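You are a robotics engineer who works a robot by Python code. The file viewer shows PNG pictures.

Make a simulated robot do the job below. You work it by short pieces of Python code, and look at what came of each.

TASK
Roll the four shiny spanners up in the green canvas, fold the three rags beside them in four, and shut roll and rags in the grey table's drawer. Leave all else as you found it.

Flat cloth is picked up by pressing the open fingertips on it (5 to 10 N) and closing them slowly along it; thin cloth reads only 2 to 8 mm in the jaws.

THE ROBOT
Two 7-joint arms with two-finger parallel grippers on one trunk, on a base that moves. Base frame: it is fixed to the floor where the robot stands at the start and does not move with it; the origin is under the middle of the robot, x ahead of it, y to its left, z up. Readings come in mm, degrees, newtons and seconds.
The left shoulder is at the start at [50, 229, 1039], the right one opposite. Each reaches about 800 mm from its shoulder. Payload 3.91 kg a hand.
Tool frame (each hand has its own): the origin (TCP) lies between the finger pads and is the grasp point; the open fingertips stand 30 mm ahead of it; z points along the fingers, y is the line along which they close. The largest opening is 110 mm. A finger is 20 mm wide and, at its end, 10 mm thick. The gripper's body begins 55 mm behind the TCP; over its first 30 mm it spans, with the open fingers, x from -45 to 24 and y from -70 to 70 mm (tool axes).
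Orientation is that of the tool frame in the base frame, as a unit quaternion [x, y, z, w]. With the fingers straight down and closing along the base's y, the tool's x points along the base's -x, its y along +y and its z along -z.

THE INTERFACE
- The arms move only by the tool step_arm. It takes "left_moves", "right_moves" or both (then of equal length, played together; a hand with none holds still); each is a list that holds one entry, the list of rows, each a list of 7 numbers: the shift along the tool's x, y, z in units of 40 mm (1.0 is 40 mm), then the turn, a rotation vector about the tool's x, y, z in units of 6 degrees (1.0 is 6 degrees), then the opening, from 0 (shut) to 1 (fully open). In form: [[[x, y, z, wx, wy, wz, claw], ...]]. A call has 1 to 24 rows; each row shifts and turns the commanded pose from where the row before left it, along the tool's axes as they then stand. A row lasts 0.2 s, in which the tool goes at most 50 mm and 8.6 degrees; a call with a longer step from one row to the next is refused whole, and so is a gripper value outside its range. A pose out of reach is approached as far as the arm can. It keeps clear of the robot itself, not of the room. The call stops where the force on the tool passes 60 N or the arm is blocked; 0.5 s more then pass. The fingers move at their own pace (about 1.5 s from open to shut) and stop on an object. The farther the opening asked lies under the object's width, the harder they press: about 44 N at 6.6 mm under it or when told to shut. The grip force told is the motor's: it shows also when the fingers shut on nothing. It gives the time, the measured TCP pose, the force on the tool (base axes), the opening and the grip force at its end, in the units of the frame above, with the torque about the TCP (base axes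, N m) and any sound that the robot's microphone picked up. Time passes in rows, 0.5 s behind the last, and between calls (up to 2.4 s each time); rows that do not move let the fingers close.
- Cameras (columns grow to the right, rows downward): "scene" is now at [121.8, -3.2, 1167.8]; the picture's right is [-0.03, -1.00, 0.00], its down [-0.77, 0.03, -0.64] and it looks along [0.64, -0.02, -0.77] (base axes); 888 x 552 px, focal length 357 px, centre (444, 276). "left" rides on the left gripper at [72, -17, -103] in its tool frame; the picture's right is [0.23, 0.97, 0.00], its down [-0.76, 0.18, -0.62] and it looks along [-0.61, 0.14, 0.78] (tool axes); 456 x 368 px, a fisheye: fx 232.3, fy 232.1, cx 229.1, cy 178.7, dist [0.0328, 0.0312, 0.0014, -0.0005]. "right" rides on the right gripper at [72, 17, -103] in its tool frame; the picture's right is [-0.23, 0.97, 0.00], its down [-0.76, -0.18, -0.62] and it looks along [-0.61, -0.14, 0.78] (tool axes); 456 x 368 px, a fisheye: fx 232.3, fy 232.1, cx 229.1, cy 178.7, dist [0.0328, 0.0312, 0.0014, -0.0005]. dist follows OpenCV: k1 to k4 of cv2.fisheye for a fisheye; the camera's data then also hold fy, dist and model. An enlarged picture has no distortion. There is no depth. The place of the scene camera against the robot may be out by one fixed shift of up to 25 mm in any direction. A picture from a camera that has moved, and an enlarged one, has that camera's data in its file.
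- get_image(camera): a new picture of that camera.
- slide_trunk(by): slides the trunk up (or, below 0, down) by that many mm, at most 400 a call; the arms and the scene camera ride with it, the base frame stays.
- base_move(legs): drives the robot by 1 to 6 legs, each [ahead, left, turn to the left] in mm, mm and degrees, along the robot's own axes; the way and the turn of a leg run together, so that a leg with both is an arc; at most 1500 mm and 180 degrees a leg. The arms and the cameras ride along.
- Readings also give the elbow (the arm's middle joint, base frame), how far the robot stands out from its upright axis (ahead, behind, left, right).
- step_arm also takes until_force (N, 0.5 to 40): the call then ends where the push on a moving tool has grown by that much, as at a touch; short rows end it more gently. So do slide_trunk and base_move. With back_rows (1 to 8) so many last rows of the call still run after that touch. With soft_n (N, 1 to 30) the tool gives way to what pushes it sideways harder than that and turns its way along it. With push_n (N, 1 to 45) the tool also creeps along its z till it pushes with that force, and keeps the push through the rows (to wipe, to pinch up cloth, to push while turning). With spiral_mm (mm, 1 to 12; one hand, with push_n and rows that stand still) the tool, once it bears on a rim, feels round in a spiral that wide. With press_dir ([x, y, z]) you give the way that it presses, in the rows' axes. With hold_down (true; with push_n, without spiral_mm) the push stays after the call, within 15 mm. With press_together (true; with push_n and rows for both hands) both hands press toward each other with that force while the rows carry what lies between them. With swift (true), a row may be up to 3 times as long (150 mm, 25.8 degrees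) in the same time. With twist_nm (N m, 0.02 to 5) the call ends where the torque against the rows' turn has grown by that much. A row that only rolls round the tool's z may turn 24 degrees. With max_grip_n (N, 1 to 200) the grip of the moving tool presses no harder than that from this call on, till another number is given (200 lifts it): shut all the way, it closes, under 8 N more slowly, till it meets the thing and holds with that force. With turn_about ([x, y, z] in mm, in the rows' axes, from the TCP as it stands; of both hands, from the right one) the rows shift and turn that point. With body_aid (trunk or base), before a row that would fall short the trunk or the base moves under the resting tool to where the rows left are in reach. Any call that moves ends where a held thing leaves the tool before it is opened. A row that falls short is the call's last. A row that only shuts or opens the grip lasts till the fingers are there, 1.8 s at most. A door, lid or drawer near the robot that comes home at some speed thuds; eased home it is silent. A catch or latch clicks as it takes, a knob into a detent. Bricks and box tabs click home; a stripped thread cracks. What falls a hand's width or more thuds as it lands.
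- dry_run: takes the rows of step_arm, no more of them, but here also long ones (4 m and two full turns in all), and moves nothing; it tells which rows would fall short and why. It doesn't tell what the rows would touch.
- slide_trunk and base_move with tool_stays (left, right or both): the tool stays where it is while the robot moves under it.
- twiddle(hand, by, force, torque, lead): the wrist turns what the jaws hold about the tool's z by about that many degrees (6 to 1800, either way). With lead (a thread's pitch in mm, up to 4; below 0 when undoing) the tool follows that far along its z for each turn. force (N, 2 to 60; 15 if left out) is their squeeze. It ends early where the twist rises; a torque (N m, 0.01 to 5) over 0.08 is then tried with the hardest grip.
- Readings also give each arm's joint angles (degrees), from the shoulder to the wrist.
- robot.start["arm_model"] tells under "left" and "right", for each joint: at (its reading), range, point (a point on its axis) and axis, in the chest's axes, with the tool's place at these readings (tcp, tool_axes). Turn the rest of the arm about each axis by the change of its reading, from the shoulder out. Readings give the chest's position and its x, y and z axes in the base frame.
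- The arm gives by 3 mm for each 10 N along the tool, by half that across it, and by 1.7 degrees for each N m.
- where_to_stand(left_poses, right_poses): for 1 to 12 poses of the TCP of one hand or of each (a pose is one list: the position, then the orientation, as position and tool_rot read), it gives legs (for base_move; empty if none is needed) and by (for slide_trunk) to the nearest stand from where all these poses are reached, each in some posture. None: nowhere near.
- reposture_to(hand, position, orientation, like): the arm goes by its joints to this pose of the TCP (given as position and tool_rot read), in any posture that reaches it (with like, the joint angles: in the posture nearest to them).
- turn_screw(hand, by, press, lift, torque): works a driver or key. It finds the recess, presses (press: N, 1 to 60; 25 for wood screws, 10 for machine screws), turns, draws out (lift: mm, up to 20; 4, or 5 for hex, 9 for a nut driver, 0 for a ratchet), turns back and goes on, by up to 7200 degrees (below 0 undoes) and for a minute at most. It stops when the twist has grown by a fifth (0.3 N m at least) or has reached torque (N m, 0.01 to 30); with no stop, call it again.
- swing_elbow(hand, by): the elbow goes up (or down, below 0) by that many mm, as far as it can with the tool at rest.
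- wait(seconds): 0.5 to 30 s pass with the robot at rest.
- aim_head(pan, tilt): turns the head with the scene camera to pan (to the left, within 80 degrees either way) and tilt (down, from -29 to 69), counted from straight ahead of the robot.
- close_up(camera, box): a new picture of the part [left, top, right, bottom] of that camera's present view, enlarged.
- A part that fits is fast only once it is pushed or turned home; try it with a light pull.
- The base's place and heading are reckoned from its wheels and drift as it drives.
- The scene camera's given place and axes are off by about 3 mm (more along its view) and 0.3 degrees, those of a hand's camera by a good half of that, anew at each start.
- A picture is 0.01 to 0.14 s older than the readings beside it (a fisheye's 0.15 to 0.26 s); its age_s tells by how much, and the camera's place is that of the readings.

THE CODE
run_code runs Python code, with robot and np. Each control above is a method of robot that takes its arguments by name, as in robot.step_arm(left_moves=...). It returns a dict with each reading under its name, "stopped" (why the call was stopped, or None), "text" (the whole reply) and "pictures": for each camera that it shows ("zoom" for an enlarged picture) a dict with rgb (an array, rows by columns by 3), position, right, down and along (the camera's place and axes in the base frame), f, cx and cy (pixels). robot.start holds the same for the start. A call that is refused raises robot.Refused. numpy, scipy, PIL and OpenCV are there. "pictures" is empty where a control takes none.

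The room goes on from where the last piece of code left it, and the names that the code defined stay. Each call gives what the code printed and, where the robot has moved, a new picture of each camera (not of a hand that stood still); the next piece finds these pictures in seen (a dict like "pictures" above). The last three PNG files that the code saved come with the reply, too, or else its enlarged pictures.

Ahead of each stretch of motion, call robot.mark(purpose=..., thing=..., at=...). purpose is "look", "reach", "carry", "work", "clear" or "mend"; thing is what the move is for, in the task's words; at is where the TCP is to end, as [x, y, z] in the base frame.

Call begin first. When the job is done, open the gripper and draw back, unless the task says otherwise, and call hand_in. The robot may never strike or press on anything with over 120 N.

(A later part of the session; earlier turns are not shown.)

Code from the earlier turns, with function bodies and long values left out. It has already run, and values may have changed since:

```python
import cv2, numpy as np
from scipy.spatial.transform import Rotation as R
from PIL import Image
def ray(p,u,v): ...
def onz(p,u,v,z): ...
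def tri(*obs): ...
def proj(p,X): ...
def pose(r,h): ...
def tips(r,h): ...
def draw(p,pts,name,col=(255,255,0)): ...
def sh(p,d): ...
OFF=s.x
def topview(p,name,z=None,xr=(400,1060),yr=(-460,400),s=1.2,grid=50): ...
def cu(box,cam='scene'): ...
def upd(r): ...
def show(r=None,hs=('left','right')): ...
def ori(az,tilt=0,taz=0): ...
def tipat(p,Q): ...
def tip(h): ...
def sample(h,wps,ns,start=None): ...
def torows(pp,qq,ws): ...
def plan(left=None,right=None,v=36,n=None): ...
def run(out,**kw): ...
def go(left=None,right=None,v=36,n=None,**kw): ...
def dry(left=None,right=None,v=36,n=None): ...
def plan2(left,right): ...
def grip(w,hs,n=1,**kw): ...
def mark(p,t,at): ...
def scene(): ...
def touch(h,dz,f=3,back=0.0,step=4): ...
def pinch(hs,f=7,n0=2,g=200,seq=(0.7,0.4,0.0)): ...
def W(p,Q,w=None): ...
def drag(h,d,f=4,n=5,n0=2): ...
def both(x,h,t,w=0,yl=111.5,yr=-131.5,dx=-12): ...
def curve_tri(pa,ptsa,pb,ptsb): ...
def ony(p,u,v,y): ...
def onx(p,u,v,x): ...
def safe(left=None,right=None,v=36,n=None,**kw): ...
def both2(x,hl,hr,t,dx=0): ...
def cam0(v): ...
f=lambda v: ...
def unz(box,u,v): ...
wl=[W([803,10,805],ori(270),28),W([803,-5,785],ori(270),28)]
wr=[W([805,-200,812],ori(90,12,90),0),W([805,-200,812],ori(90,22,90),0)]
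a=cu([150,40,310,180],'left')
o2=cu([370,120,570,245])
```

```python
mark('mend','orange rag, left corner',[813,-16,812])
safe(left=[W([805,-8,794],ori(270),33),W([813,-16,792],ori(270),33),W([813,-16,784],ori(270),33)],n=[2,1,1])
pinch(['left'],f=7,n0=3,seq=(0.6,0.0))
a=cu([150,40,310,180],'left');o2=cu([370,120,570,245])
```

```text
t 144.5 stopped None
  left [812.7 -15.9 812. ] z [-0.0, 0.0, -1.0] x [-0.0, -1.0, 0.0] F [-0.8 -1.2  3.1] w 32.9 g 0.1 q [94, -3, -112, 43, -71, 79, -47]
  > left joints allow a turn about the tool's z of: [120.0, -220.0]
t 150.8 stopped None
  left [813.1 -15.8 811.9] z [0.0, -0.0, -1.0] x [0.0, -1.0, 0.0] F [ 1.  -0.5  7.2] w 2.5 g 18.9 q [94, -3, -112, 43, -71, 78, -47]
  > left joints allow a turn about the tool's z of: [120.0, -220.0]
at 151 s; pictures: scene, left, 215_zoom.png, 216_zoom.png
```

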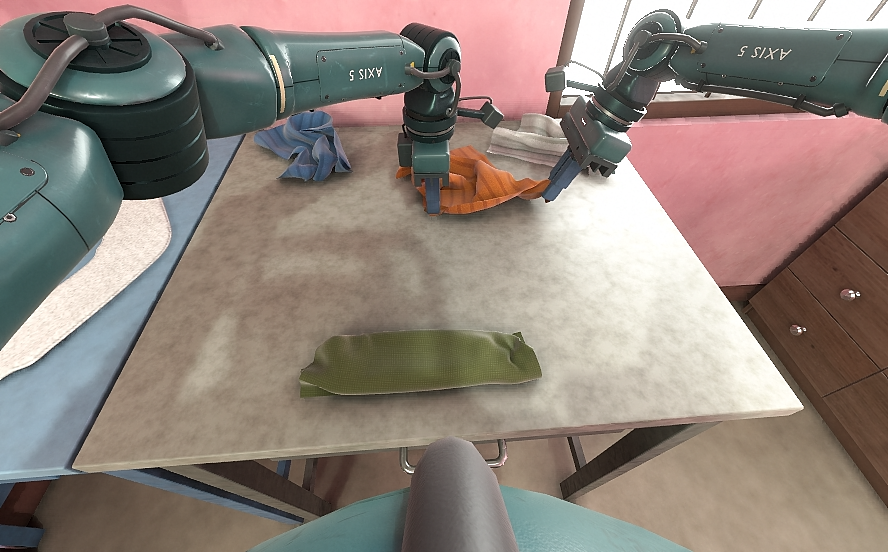

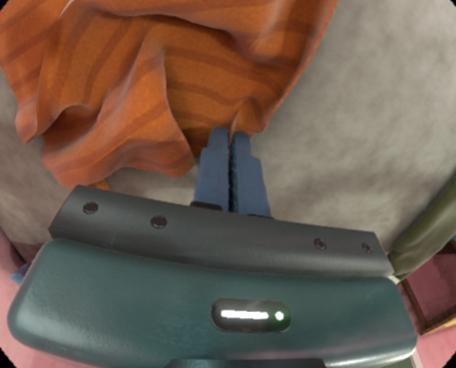

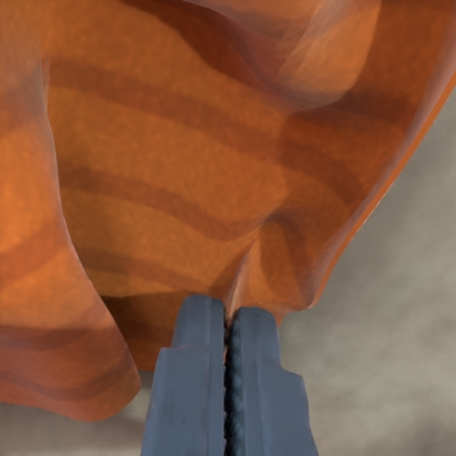

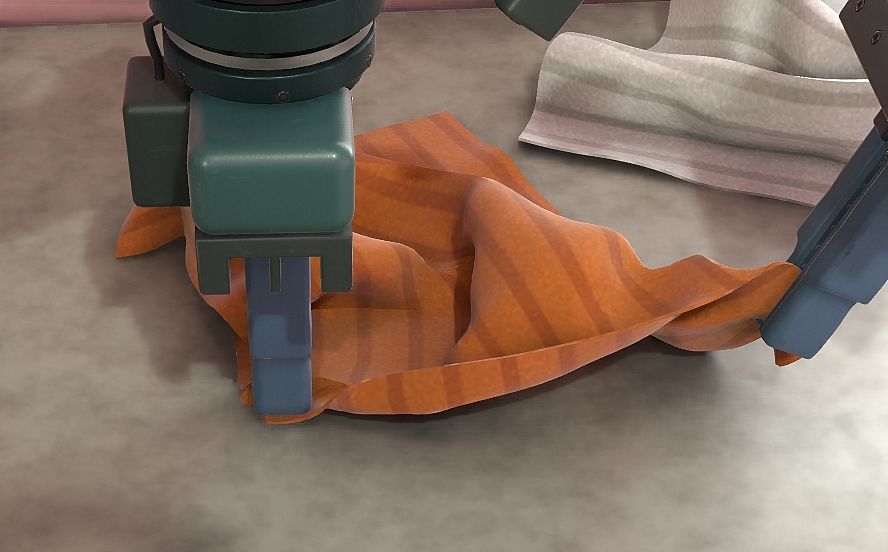

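```python
def oo(h,fw,inw):
    "camera inside; fingers lean forward by fw and inward by inw"
    base=ori(270,inw,-90) if h=='left' else ori(90,inw,90)
    return R.from_euler('y',-fw,degrees=True)*base
wl=[W([800,5,860],oo('left',3,5),0),W([775,60,980],oo('left',15,15),0),W([760,90,1062],oo('left',25,18),0)]
wr=[W([798,-190,872],oo('right',3,22),0),W([775,-142,982],oo('right',15,22),0),W([760,-116,1062],oo('right',25,22),0)]
mark('work','orange rag, spreading',wl[-1][0])
safe(wl,wr,v=30)
o2=cu([320,10,570,260])
```

```text
t 153.5 stopped None
  left [ 747.2   98.3 1085. ] z [0.4, -0.31, -0.86] x [-0.13, -0.95, 0.28] F [ 0.2 -1.4 -0.4] w 2.5 g 19.1 q [124, 39, -98, 93, -72, 73, -39]
  right [ 749.1 -126.5 1086.1] z [0.39, 0.38, -0.84] x [-0.16, 0.93, 0.34] F [-0.8  0.4 -0.6] w 1.9 g 44.0 q [126, 37, -102, 92, -67, 67, -40]
  > left joints allow a turn about the tool's z of: [130.0, -230.0]
  > right joints allow a turn about the tool's z of: [240.0, -130.0]
at 154 s; pictures: scene, right, left, 220_zoom.png
```

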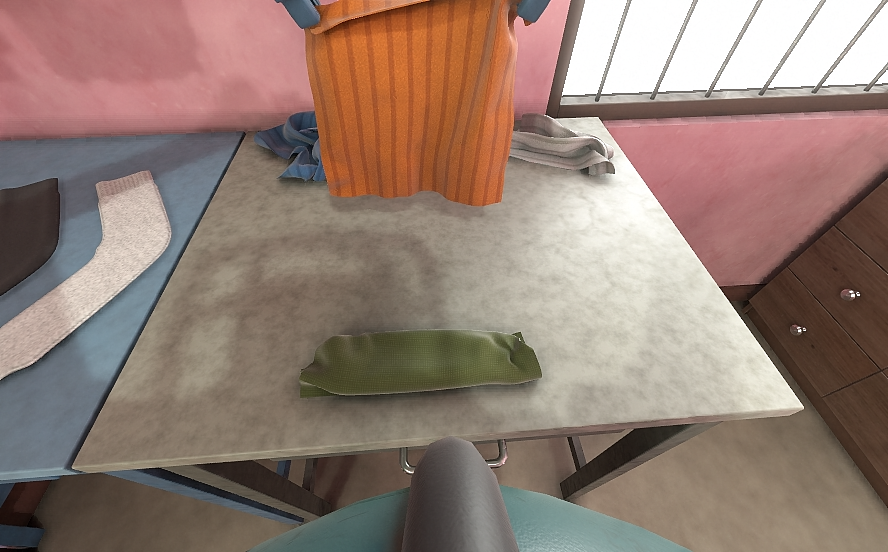

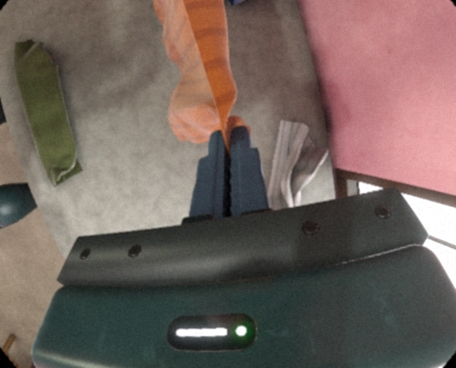

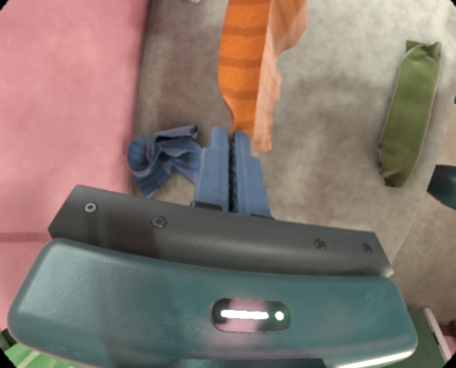

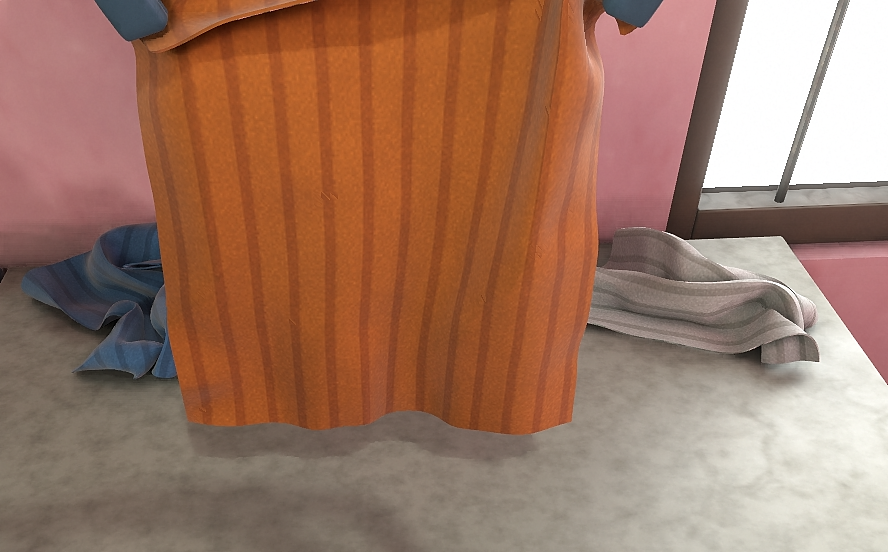

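```python
def pair(x,z,fw,yl=90,yr=-116,il=18,ir=22,dzl=0,dxl=0,w=0):
    return W([x+dxl,yl,z+dzl],oo('left',fw,il),w),W([x,yr,z],oo('right',fw,ir),w)
ps=[pair(850,1052,28),pair(850,1022,26),pair(790,968,20),pair(700,893,12),pair(622,835,5)]
mark('work','orange rag, laying flat',ps[-1][0][0])
safe([p[0] for p in ps],[p[1] for p in ps],v=[26,14,24,24,24])
o2=cu([320,170,570,330])
```

```text
t 159.9 stopped None
  left [620.3  99.6 863.1] z [0.08, -0.31, -0.95] x [-0.03, -0.95, 0.31] F [-0.4 -2.3  0. ] w 2.5 g 19.3 q [108, 49, -110, 122, -81, 60, -22]
  right [ 619.2 -127.4  862.9] z [0.09, 0.37, -0.93] x [-0.03, 0.93, 0.37] F [-0.4  1.3 -0.3] w 1.9 g 43.5 q [113, 46, -117, 122, -78, 52, -21]
  > left joints allow a turn about the tool's z of: [150.0, -210.0]
  > right joints allow a turn about the tool's z of: [210.0, -150.0]
at 160 s; pictures: scene, right, left, 224_zoom.png
```

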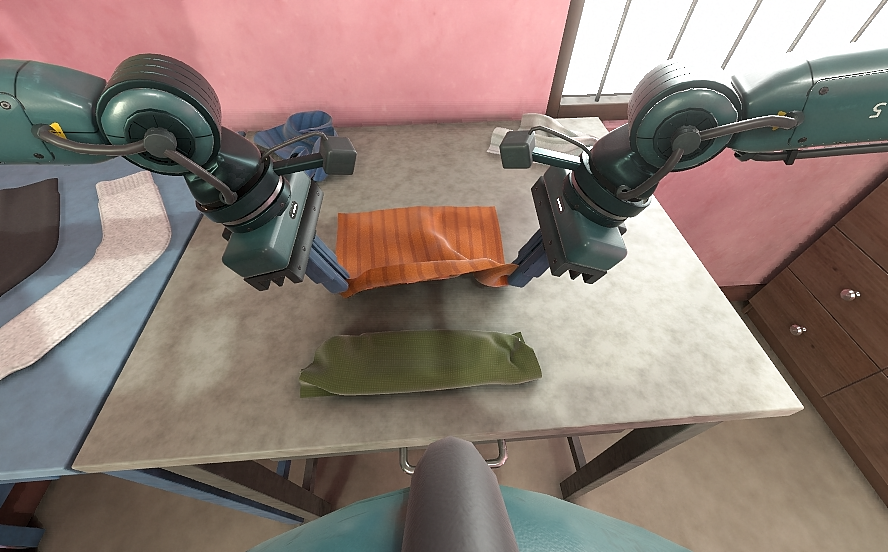

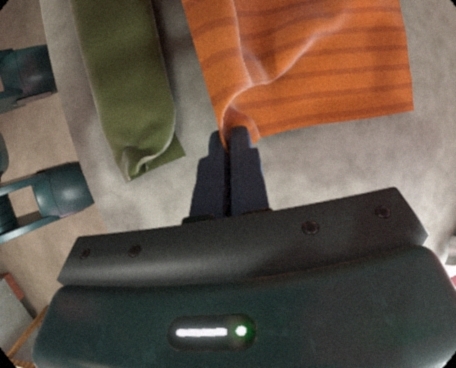

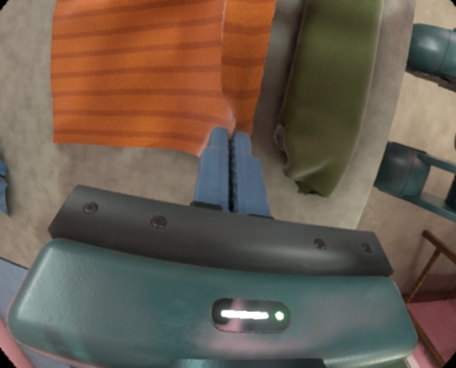

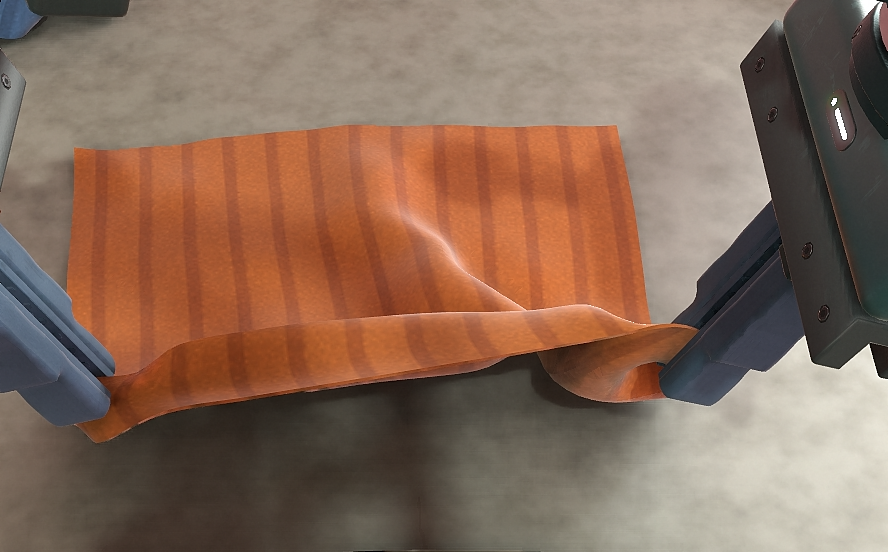

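```python
Lc=seen['left'];Rc=seen['right']
print('far L',onz(Lc,55,142,781),onz(o2,75,148,782),'far R',onz(Rc,413,110,783),onz(o2,617,126,782))
print('left edge',onz(Lc,120,146,781),onz(Lc,190,152,781),'right edge',onz(Rc,340,120,783),onz(Rc,270,134,783))
topview([scene(),o2],'top.png',z=782,xr=(560,880),yr=(-200,200),s=2.4,grid=20)
a=cu([170,70,290,180],'left');b=cu([170,70,290,180],'right')
Image.fromarray(np.hstack([a['rgb'],b['rgb']])).save('a.png')
```

```text
far L [803.5 136.1 781. ] [809.  134.3 782. ] far R [ 816.6 -125.1  783. ] [ 816.4 -122.   782. ]
left edge [722.7 126.1 781. ] [653.7 118.1 781. ] right edge [ 726.2 -123.5  783. ] [ 657.6 -124.4  783. ]
at 160 s; pictures: top.png, a.png
```

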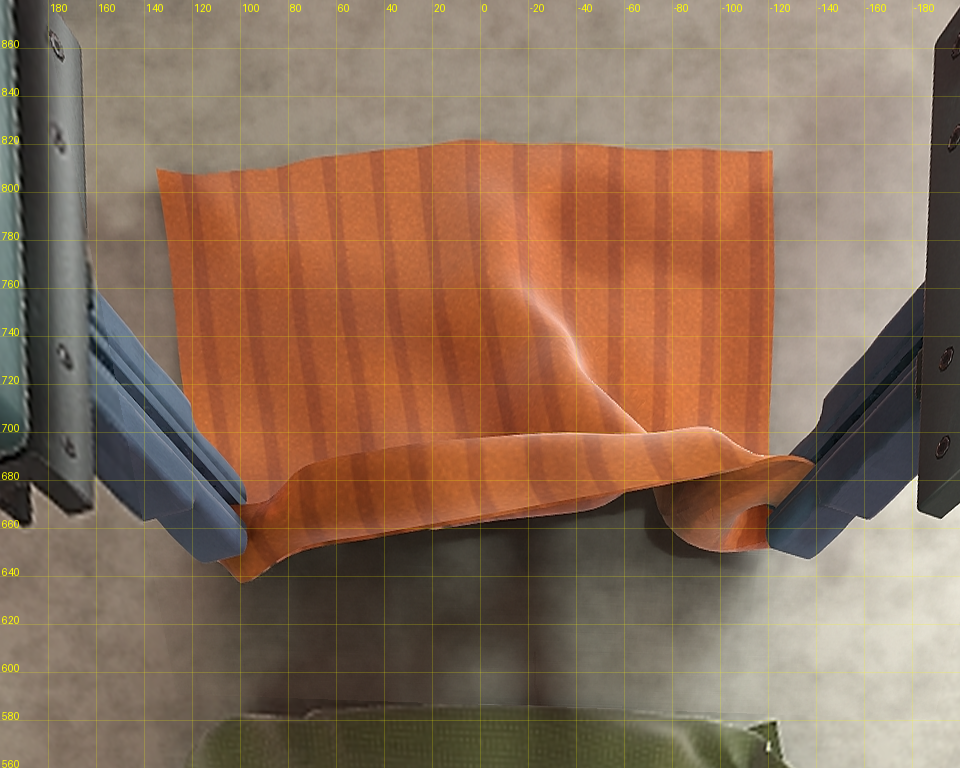

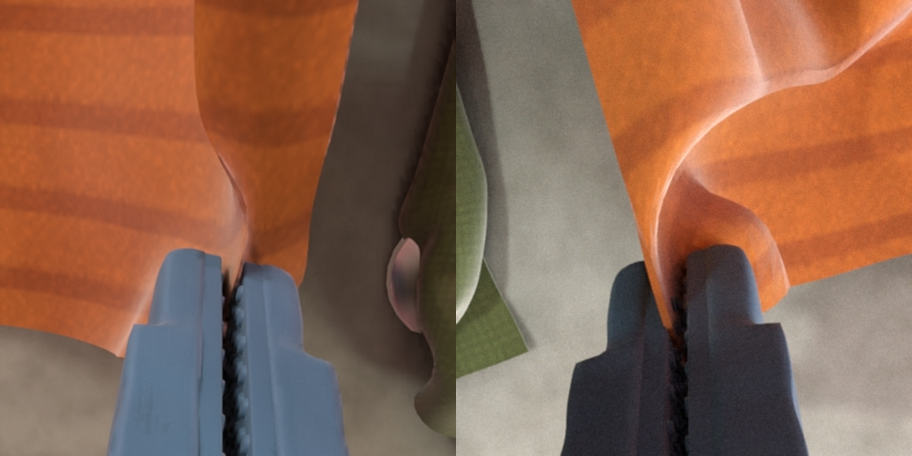

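```python
wl=[W([614,108,822],oo('left',3,14),0)];wr=[W([586,-93,824],oo('right',3,22),0)]
mark('work','orange rag, laying flat',wl[-1][0])
safe(wl,wr,v=10)
o2=cu([320,170,570,330])
topview([scene(),o2],'top.png',z=782,xr=(560,880),yr=(-200,200),s=2.4,grid=20)
a=cu([150,50,310,190],'left');b=cu([150,50,310,190],'right')
Image.fromarray(np.hstack([a['rgb'],b['rgb']])).save('a.png')
```

```text
t 161.4 stopped None
  left [611.9 115.2 851.2] z [0.05, -0.24, -0.97] x [-0.02, -0.97, 0.24] F [-0.2 -1.2  0. ] w 2.5 g 19.0 q [110, 49, -113, 122, -81, 62, -22]
  right [ 584.3 -104.8  852.6] z [0.04, 0.38, -0.92] x [-0.02, 0.93, 0.38] F [-0.3 -0.1  0.2] w 1.9 g 44.3 q [113, 43, -118, 127, -80, 49, -14]
  > left joints allow a turn about the tool's z of: [150.0, -200.0]
  > right joints allow a turn about the tool's z of: [200.0, -160.0]
at 161 s; pictures: scene, right, left, top.png, a.png
```

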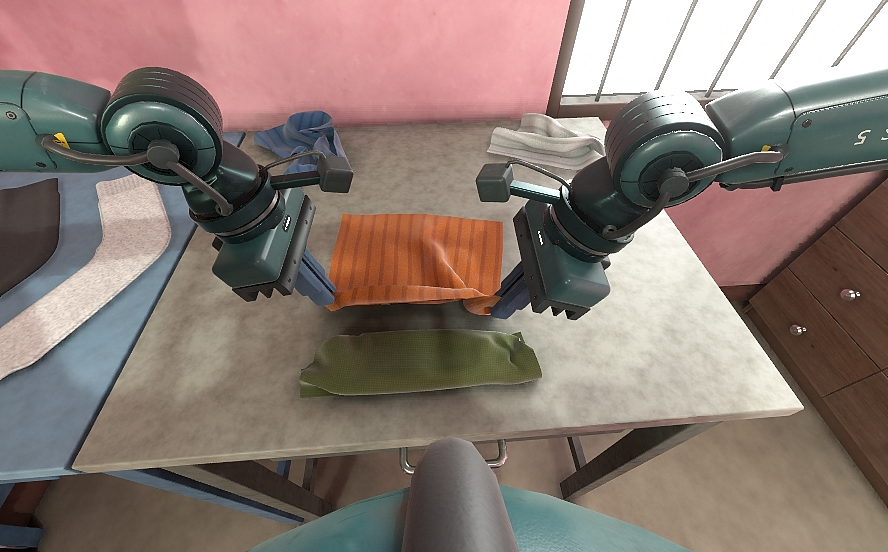

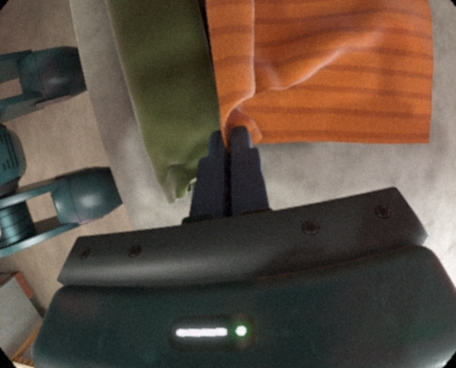

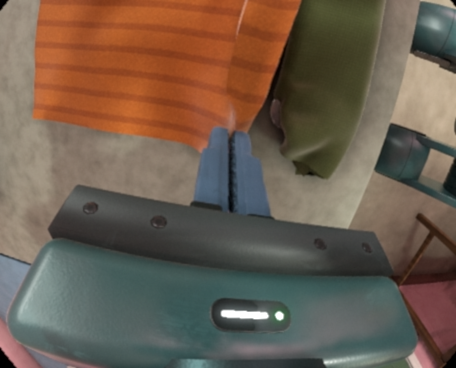

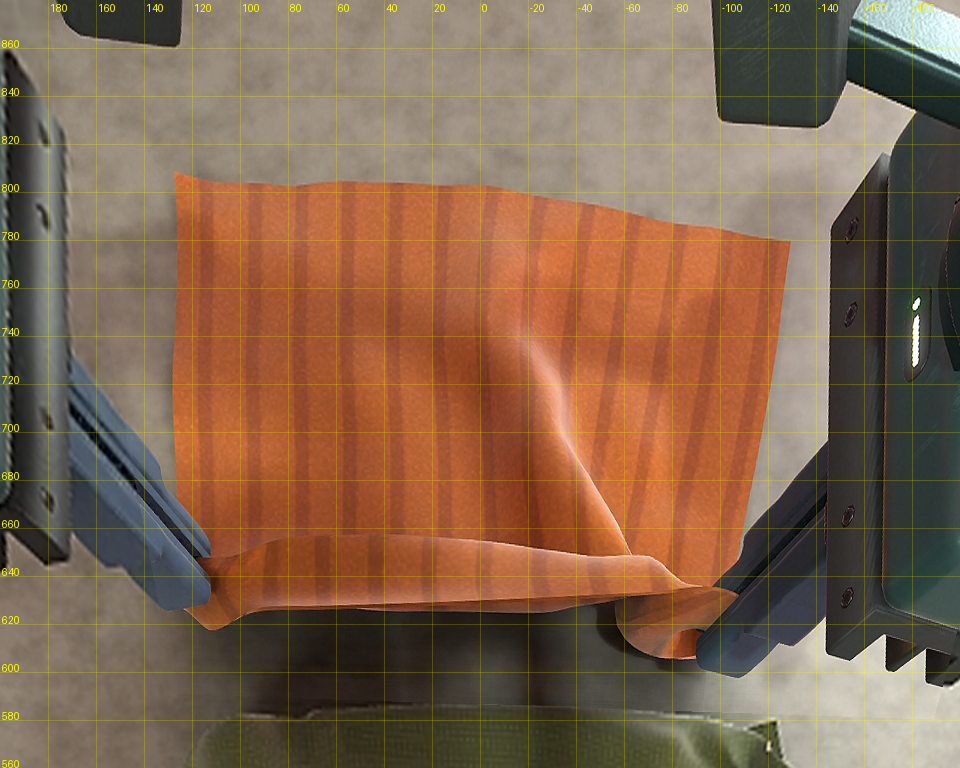

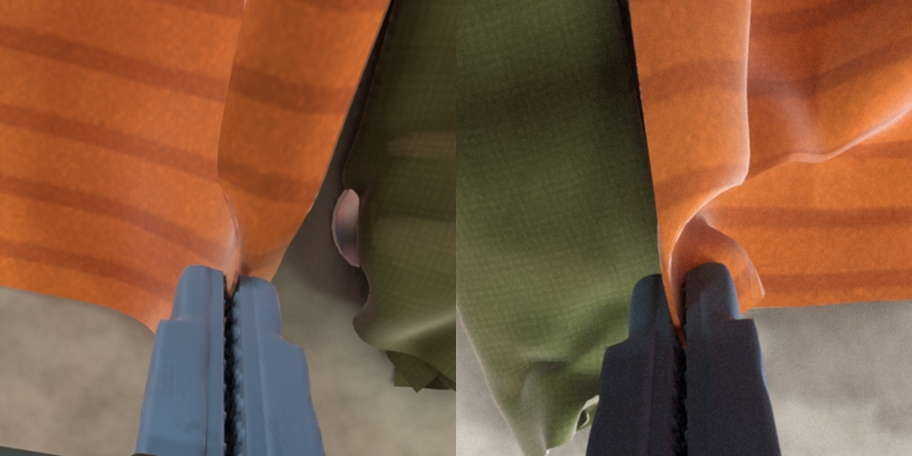

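```python
wl=[W([620,104,818],oo('left',0,12),0)];wr=[W([596,-101,822],oo('right',0,-6),0)]
mark('work','orange rag, laying flat',wr[-1][0])
safe(wl,wr,v=10)
o2=cu([320,170,570,330])
topview([scene(),o2],'top.png',z=782,xr=(560,880),yr=(-200,200),s=2.4,grid=20)
a=cu([150,50,310,190],'left');b=cu([150,50,310,190],'right')
Image.fromarray(np.hstack([a['rgb'],b['rgb']])).save('a.png')
```

```text
t 162.7 stopped None
  left [619.9 110.3 847.7] z [0.0, -0.21, -0.98] x [0.0, -0.98, 0.21] F [-0.1 -0.3 -0.2] w 2.5 g 18.8 q [109, 46, -113, 118, -78, 65, -23]
  right [595.5 -97.9 852.2] z [-0.0, -0.1, -0.99] x [-0.0, 0.99, -0.1] F [ 0.2 -0.2  0.1] w 1.9 g 44.0 q [117, 21, -118, 114, -73, 70, -7]
  > left joints allow a turn about the tool's z of: [150.0, -210.0]
  > right joints allow a turn about the tool's z of: [200.0, -160.0]
at 163 s; pictures: scene, right, left, top.png, a.png
```

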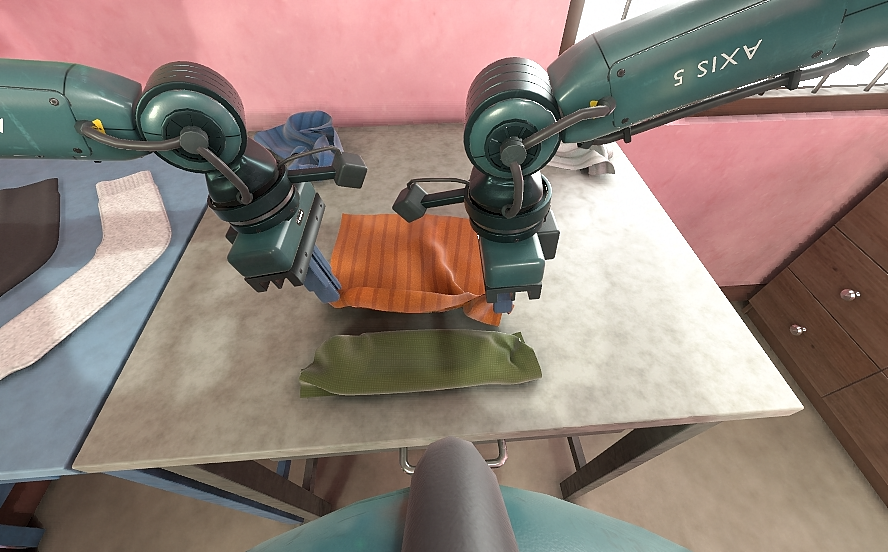

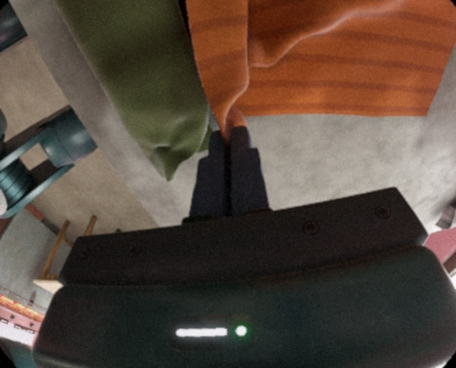

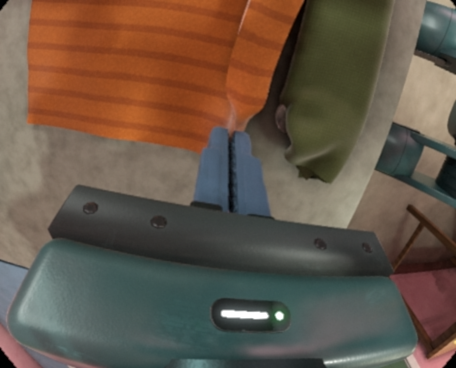

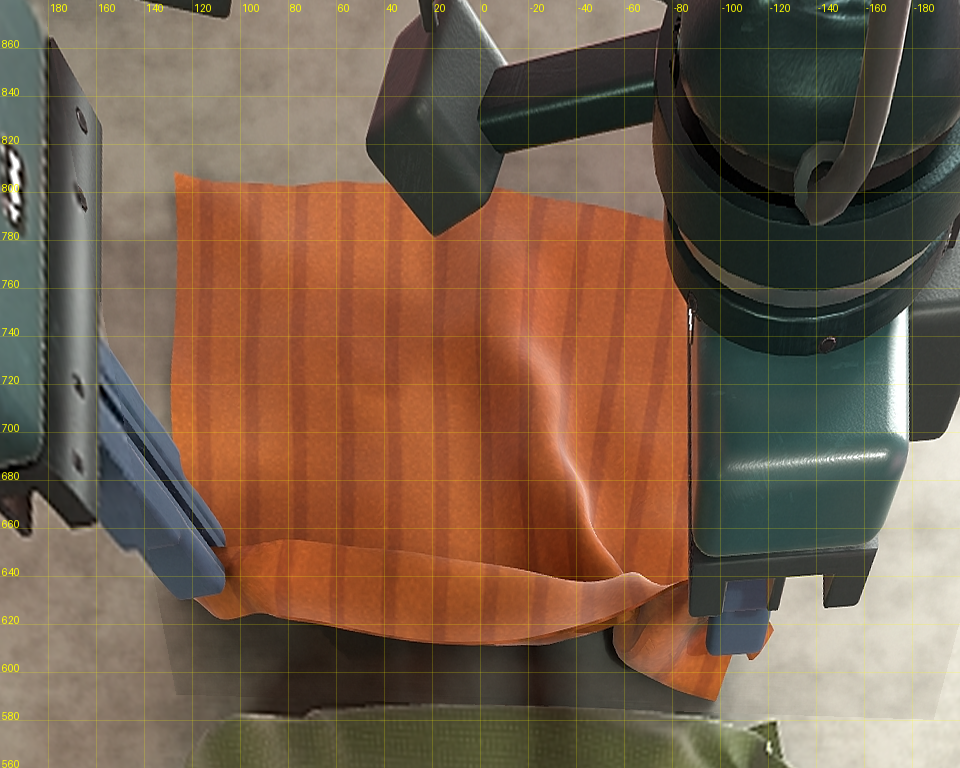

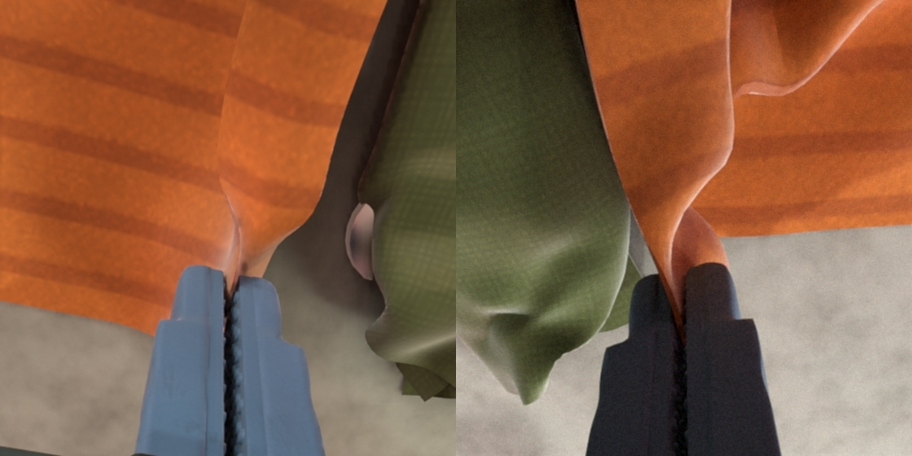

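```python
mark('clear','orange rag',[672,112,850])
wl=[W([607,105,797],oo('left',0,10),0),W([607,105,798],oo('left',0,10),15),W([612,112,830],oo('left',0,6),20),W([672,114,835],oo('left',0,0),32)]
wr=[W([597,-104,802],oo('right',0,0),0),W([597,-104,803],oo('right',0,0),15),W([602,-118,835],oo('right',0,0),20),W([655,-125,838],oo('right',0,0),32)]
safe(wl,wr,n=[3,3,2,3])
o2=cu([320,180,570,360])
Lc=seen['left'];Rc=seen['right']
topview([Lc],'a.png',z=782,xr=(520,840),yr=(-20,180),s=2.4,grid=20)
topview([Rc],'b.png',z=784,xr=(520,840),yr=(-180,20),s=2.4,grid=20)
Image.fromarray(np.hstack([np.array(Image.open('a.png')),np.array(Image.open('b.png'))])).save('c.png')
Image.fromarray(o2['rgb']).save('d.png')
import os;os.remove('a.png');os.remove('b.png')
```

```text
t 165.6 stopped None
  left [672.5 114.5 864.4] z [-0.01, -0.0, -1.0] x [0.0, -1.0, 0.0] F [-0.7 -1.   0.2] w 31.6 g 0.1 q [111, 35, -114, 104, -75, 76, -27]
  right [ 655.1 -124.9  867.6] z [0.0, 0.0, -1.0] x [-0.0, 1.0, 0.0] F [ 0.  -0.1  0. ] w 31.9 g 0.1 q [116, 28, -118, 106, -71, 70, -21]
  > left joints allow a turn about the tool's z of: [140.0, -210.0]
  > right joints allow a turn about the tool's z of: [210.0, -150.0]
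at 166 s; pictures: scene, right, left, c.png, d.png
```

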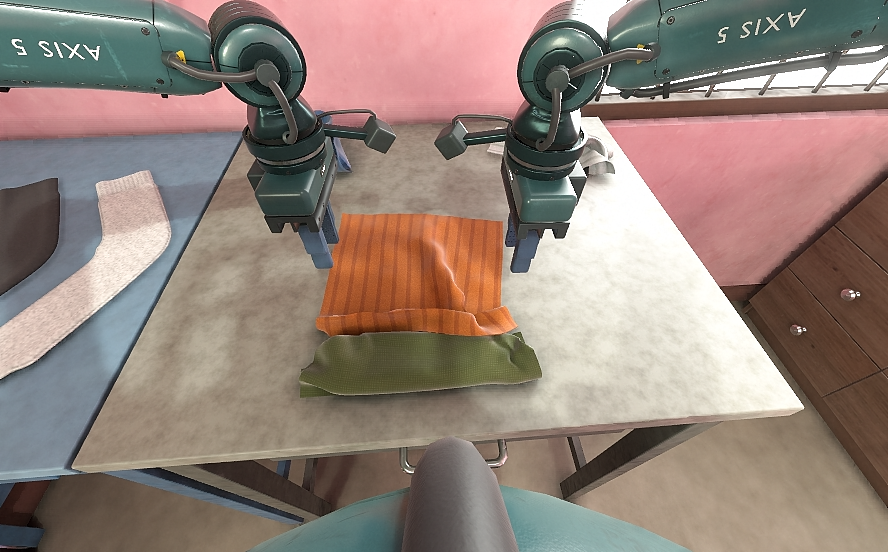

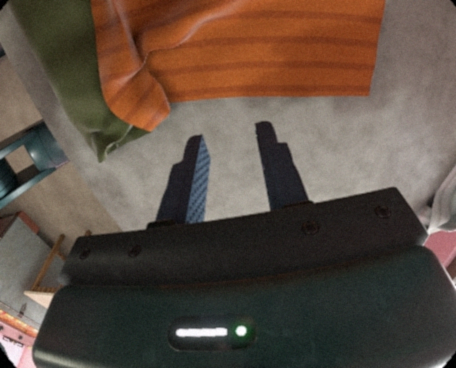

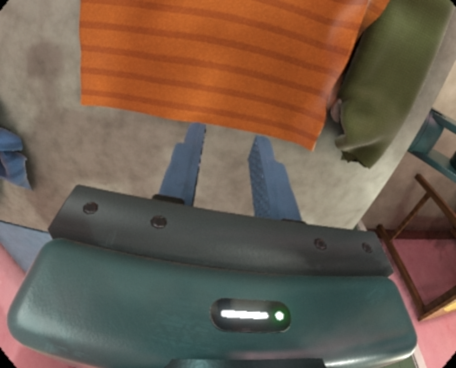

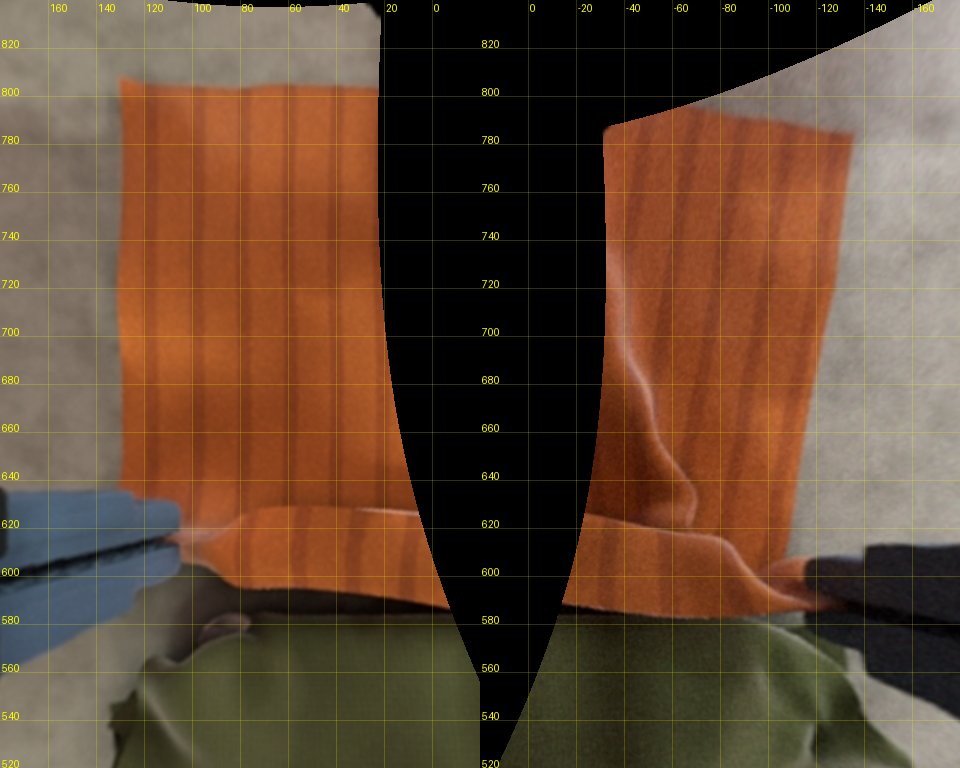

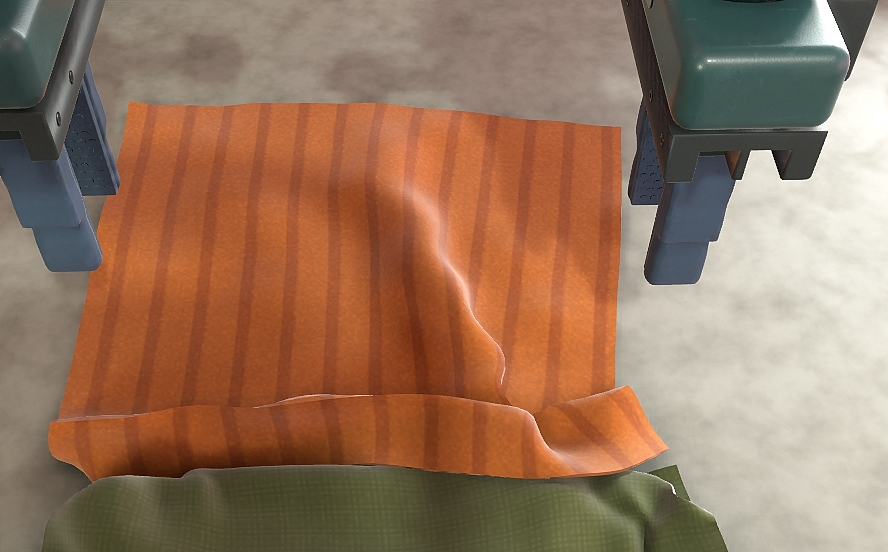

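```python
def img(c):
    p=robot.get_image(camera=c)['pictures'][c];return sh(p,OFF) if c=='scene' else p
wl=[W([676,112,800],ori(270),32),W([676,112,784],ori(270),32)]
wr=[W([658,-102,803],ori(83),32),W([659,-99,786],ori(83),32)]
mark('reach','orange rag, middle line',wl[-1][0])
safe(wl,wr,v=[18,9])
pinch(['left','right'],f=7,n0=3,seq=(0.6,0.0))
a=cu([150,50,310,190],'left');b=cu([150,50,310,190],'right')
Image.fromarray(np.hstack([a['rgb'],b['rgb']])).save('a.png')
```

```text
t 166.9 stopped None
  left [676.1 112.  813.6] z [0.01, 0.01, -1.0] x [0.0, -1.0, -0.01] F [-0.1 -0.1 -0.3] w 31.6 g 0.0 q [106, 33, -116, 103, -81, 71, -25]
  right [660.  -98.7 816. ] z [0.0, -0.0, -1.0] x [0.13, 0.99, -0.0] F [ 0.1 -0.2  0.3] w 31.9 g 0.1 q [111, 22, -121, 102, -75, 64, -11]
  > left joints allow a turn about the tool's z of: [140.0, -210.0]
  > right joints allow a turn about the tool's z of: [200.0, -160.0]
t 173.3 stopped None
  left [676.5 111.6 811.2] z [0.01, 0.0, -1.0] x [0.0, -1.0, -0.0] F [-1.2 -0.8  7.8] w 2.2 g 15.8 q [105, 33, -116, 103, -82, 70, -25]
  right [659.2 -98.9 813.7] z [0.0, -0.0, -1.0] x [0.13, 0.99, 0.0] F [0. 1. 5.] w 2.2 g 16.1 q [110, 22, -121, 102, -75, 64, -11]
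  > left joints allow a turn about the tool's z of: [140.0, -200.0]
  > right joints allow a turn about the tool's z of: [200.0, -160.0]
at 173 s; pictures: scene, right, left, a.png
```

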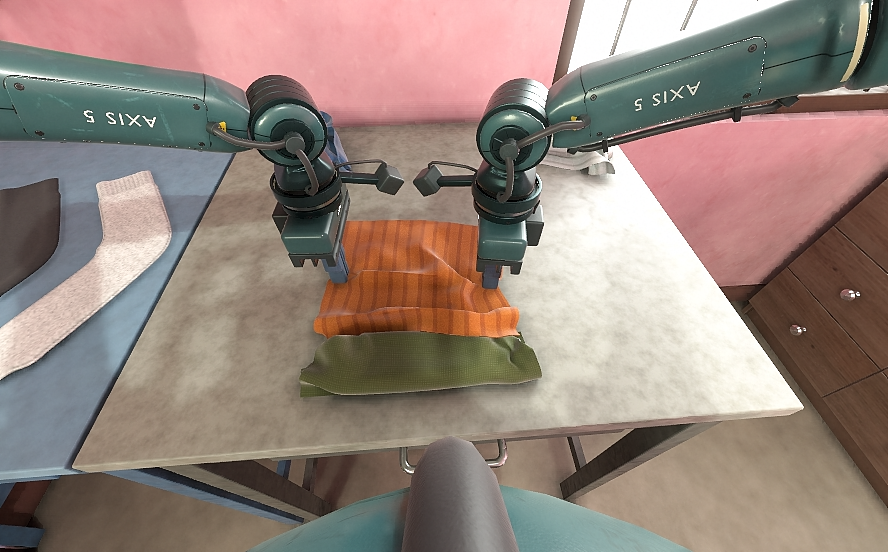

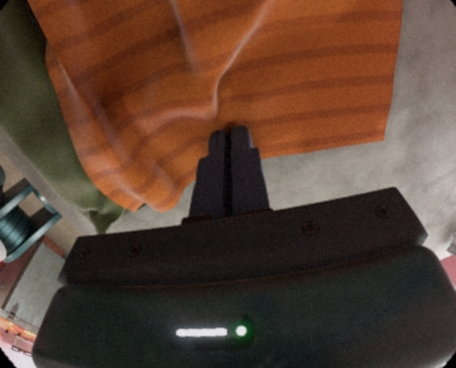

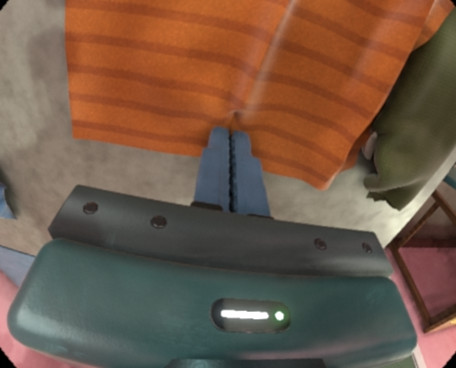

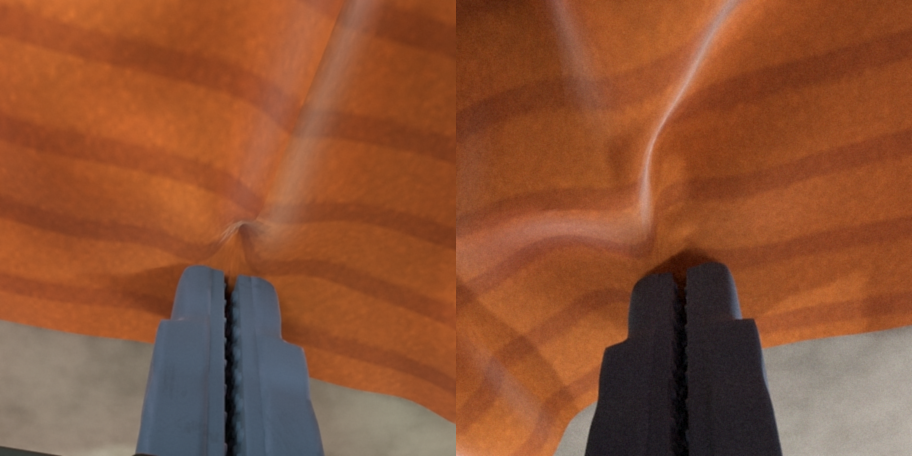

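```python
def pr(x,z,fw=0,yl=112,yr=-110,w=0,dx=0):
    return W([x,yl,z],oo('left',fw,0),w),W([x+dx,yr,z+2],oo('right',fw,0),w)
ps=[pr(676,825,0,113,-105,dx=-10),pr(676,935,0,114,-108)]
mark('work','orange rag, first fold',ps[-1][0][0])
safe([p[0] for p in ps],[p[1] for p in ps],v=[16,26])
o2=cu([290,90,570,310])
```

```text
t 175.3 stopped None
  left [677.1 114.2 961.4] z [-0.01, -0.0, -1.0] x [0.0, -1.0, -0.0] F [ 0.4 -0.7 -0.2] w 2.2 g 15.7 q [118, 35, -106, 99, -67, 87, -30]
  right [ 676.4 -108.1  963.9] z [-0.0, -0.0, -1.0] x [0.0, 1.0, -0.0] F [-0.1  0.3 -0.4] w 2.2 g 15.9 q [122, 24, -111, 95, -61, 82, -27]
  > left joints allow a turn about the tool's z of: [140.0, -220.0]
  > right joints allow a turn about the tool's z of: [220.0, -150.0]
at 176 s; pictures: scene, right, left, 255_zoom.png
```

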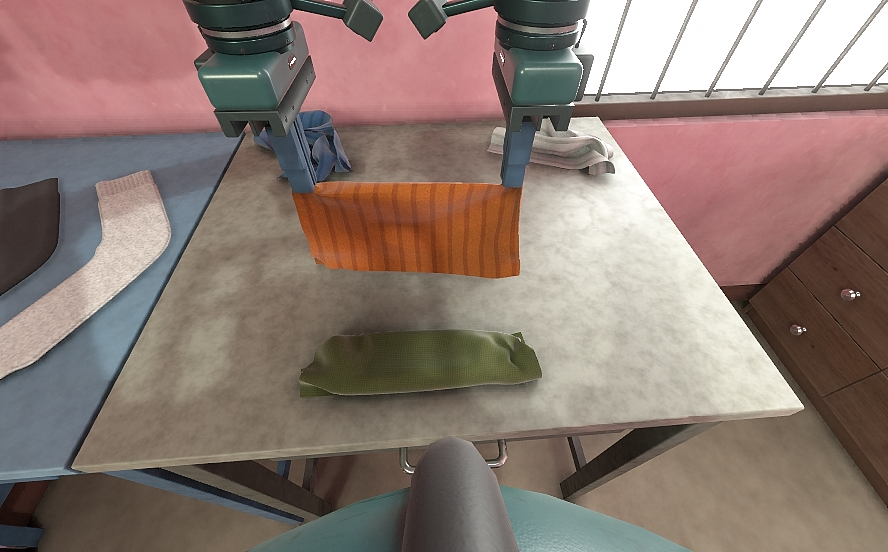

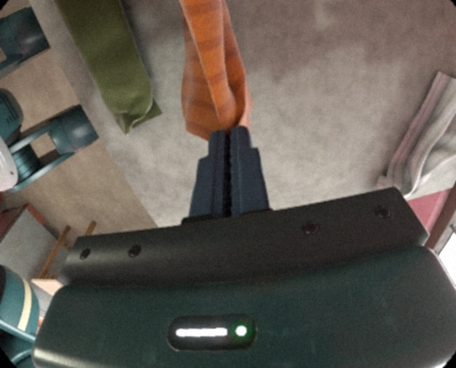

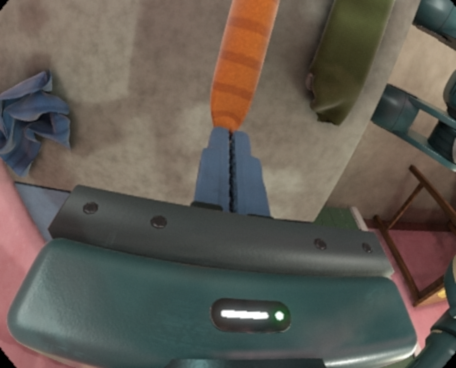

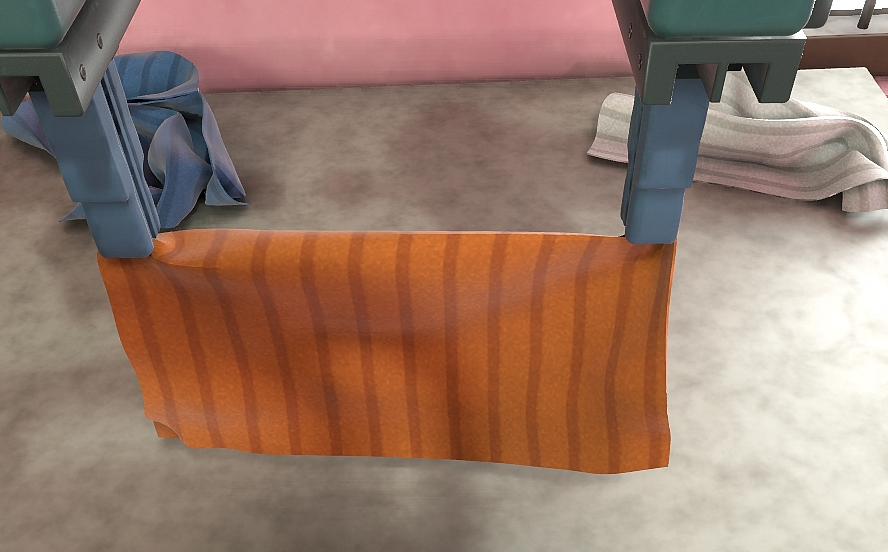

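```python
ps=[pr(692,912,0,114,-108),pr(742,858,0,114,-108),pr(788,812,0,114,-108),pr(806,790,0,114,-108)]
mark('work','orange rag, first fold',ps[-1][0][0])
safe([p[0] for p in ps],[p[1] for p in ps],v=[14,20,20,12])
o2=cu([320,170,570,330])
```

```text
t 180.4 stopped None
  left [805.4 113.4 820.2] z [0.0, 0.0, -1.0] x [-0.01, -1.0, -0.0] F [-0.2 -0.6  0.8] w 2.2 g 15.9 q [98, 20, -111, 64, -75, 77, -49]
  right [ 805.9 -107.9  821.7] z [-0.0, 0.0, -1.0] x [0.0, 1.0, 0.0] F [-0.3  0.2  0.5] w 2.2 g 15.6 q [100, 11, -115, 59, -69, 75, -47]
  > left joints allow a turn about the tool's z of: [120.0, -230.0]
  > right joints allow a turn about the tool's z of: [230.0, -120.0]
at 180 s; pictures: scene, right, left, 259_zoom.png
```

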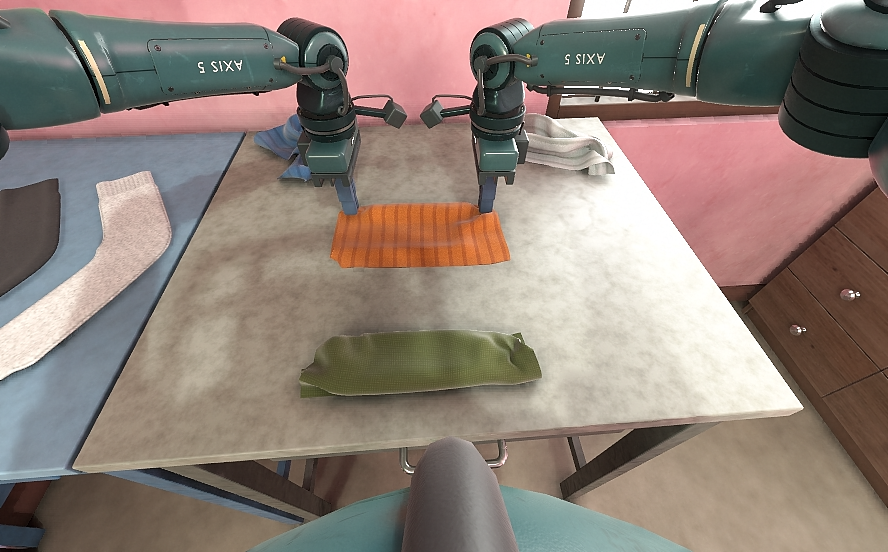

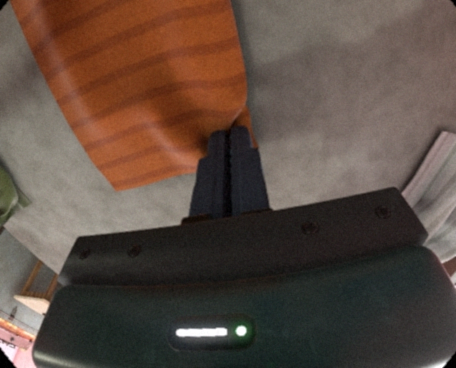

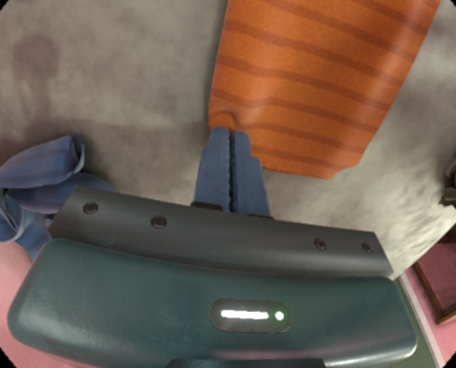

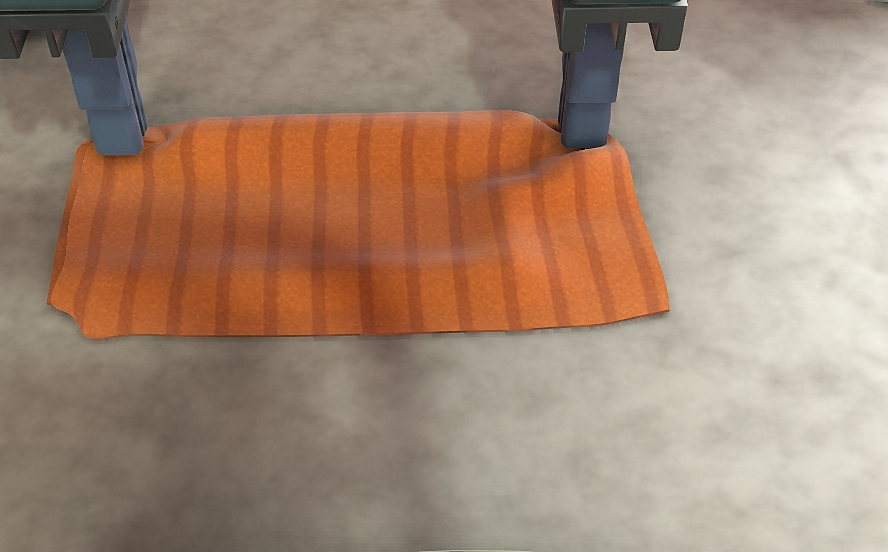

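```python
print(onz(o2,48,302,782),onz(o2,88,338,785),onz(o2,668,311,785),onz(o2,350,113,790))
mark('work','orange rag, first fold',[822,114,817])
ps=[pr(823,788,0,114,-108)]
safe([p[0] for p in ps],[p[1] for p in ps],v=6)
o3=cu([320,170,570,330])
```

```text
[711.5 130.6 782. ] [688.3 109.8 785. ] [ 695.1 -127.8  785. ] [821.4   5.1 790. ]
t 181.4 stopped None
  left [822.4 114.1 817.7] z [0.0, -0.0, -1.0] x [0.0, -1.0, 0.0] F [-0.4 -0.7  0.5] w 2.2 g 16.0 q [96, 17, -111, 57, -74, 78, -53]
  right [ 822.9 -107.5  820. ] z [0.0, 0.0, -1.0] x [-0.0, 1.0, 0.0] F [-0.3  0.   0.3] w 2.2 g 16.6 q [98, 8, -115, 52, -69, 76, -51]
  > left joints allow a turn about the tool's z of: [120.0, -230.0]
  > right joints allow a turn about the tool's z of: [230.0, -120.0]
at 181 s; pictures: scene, right, left, 263_zoom.png
```

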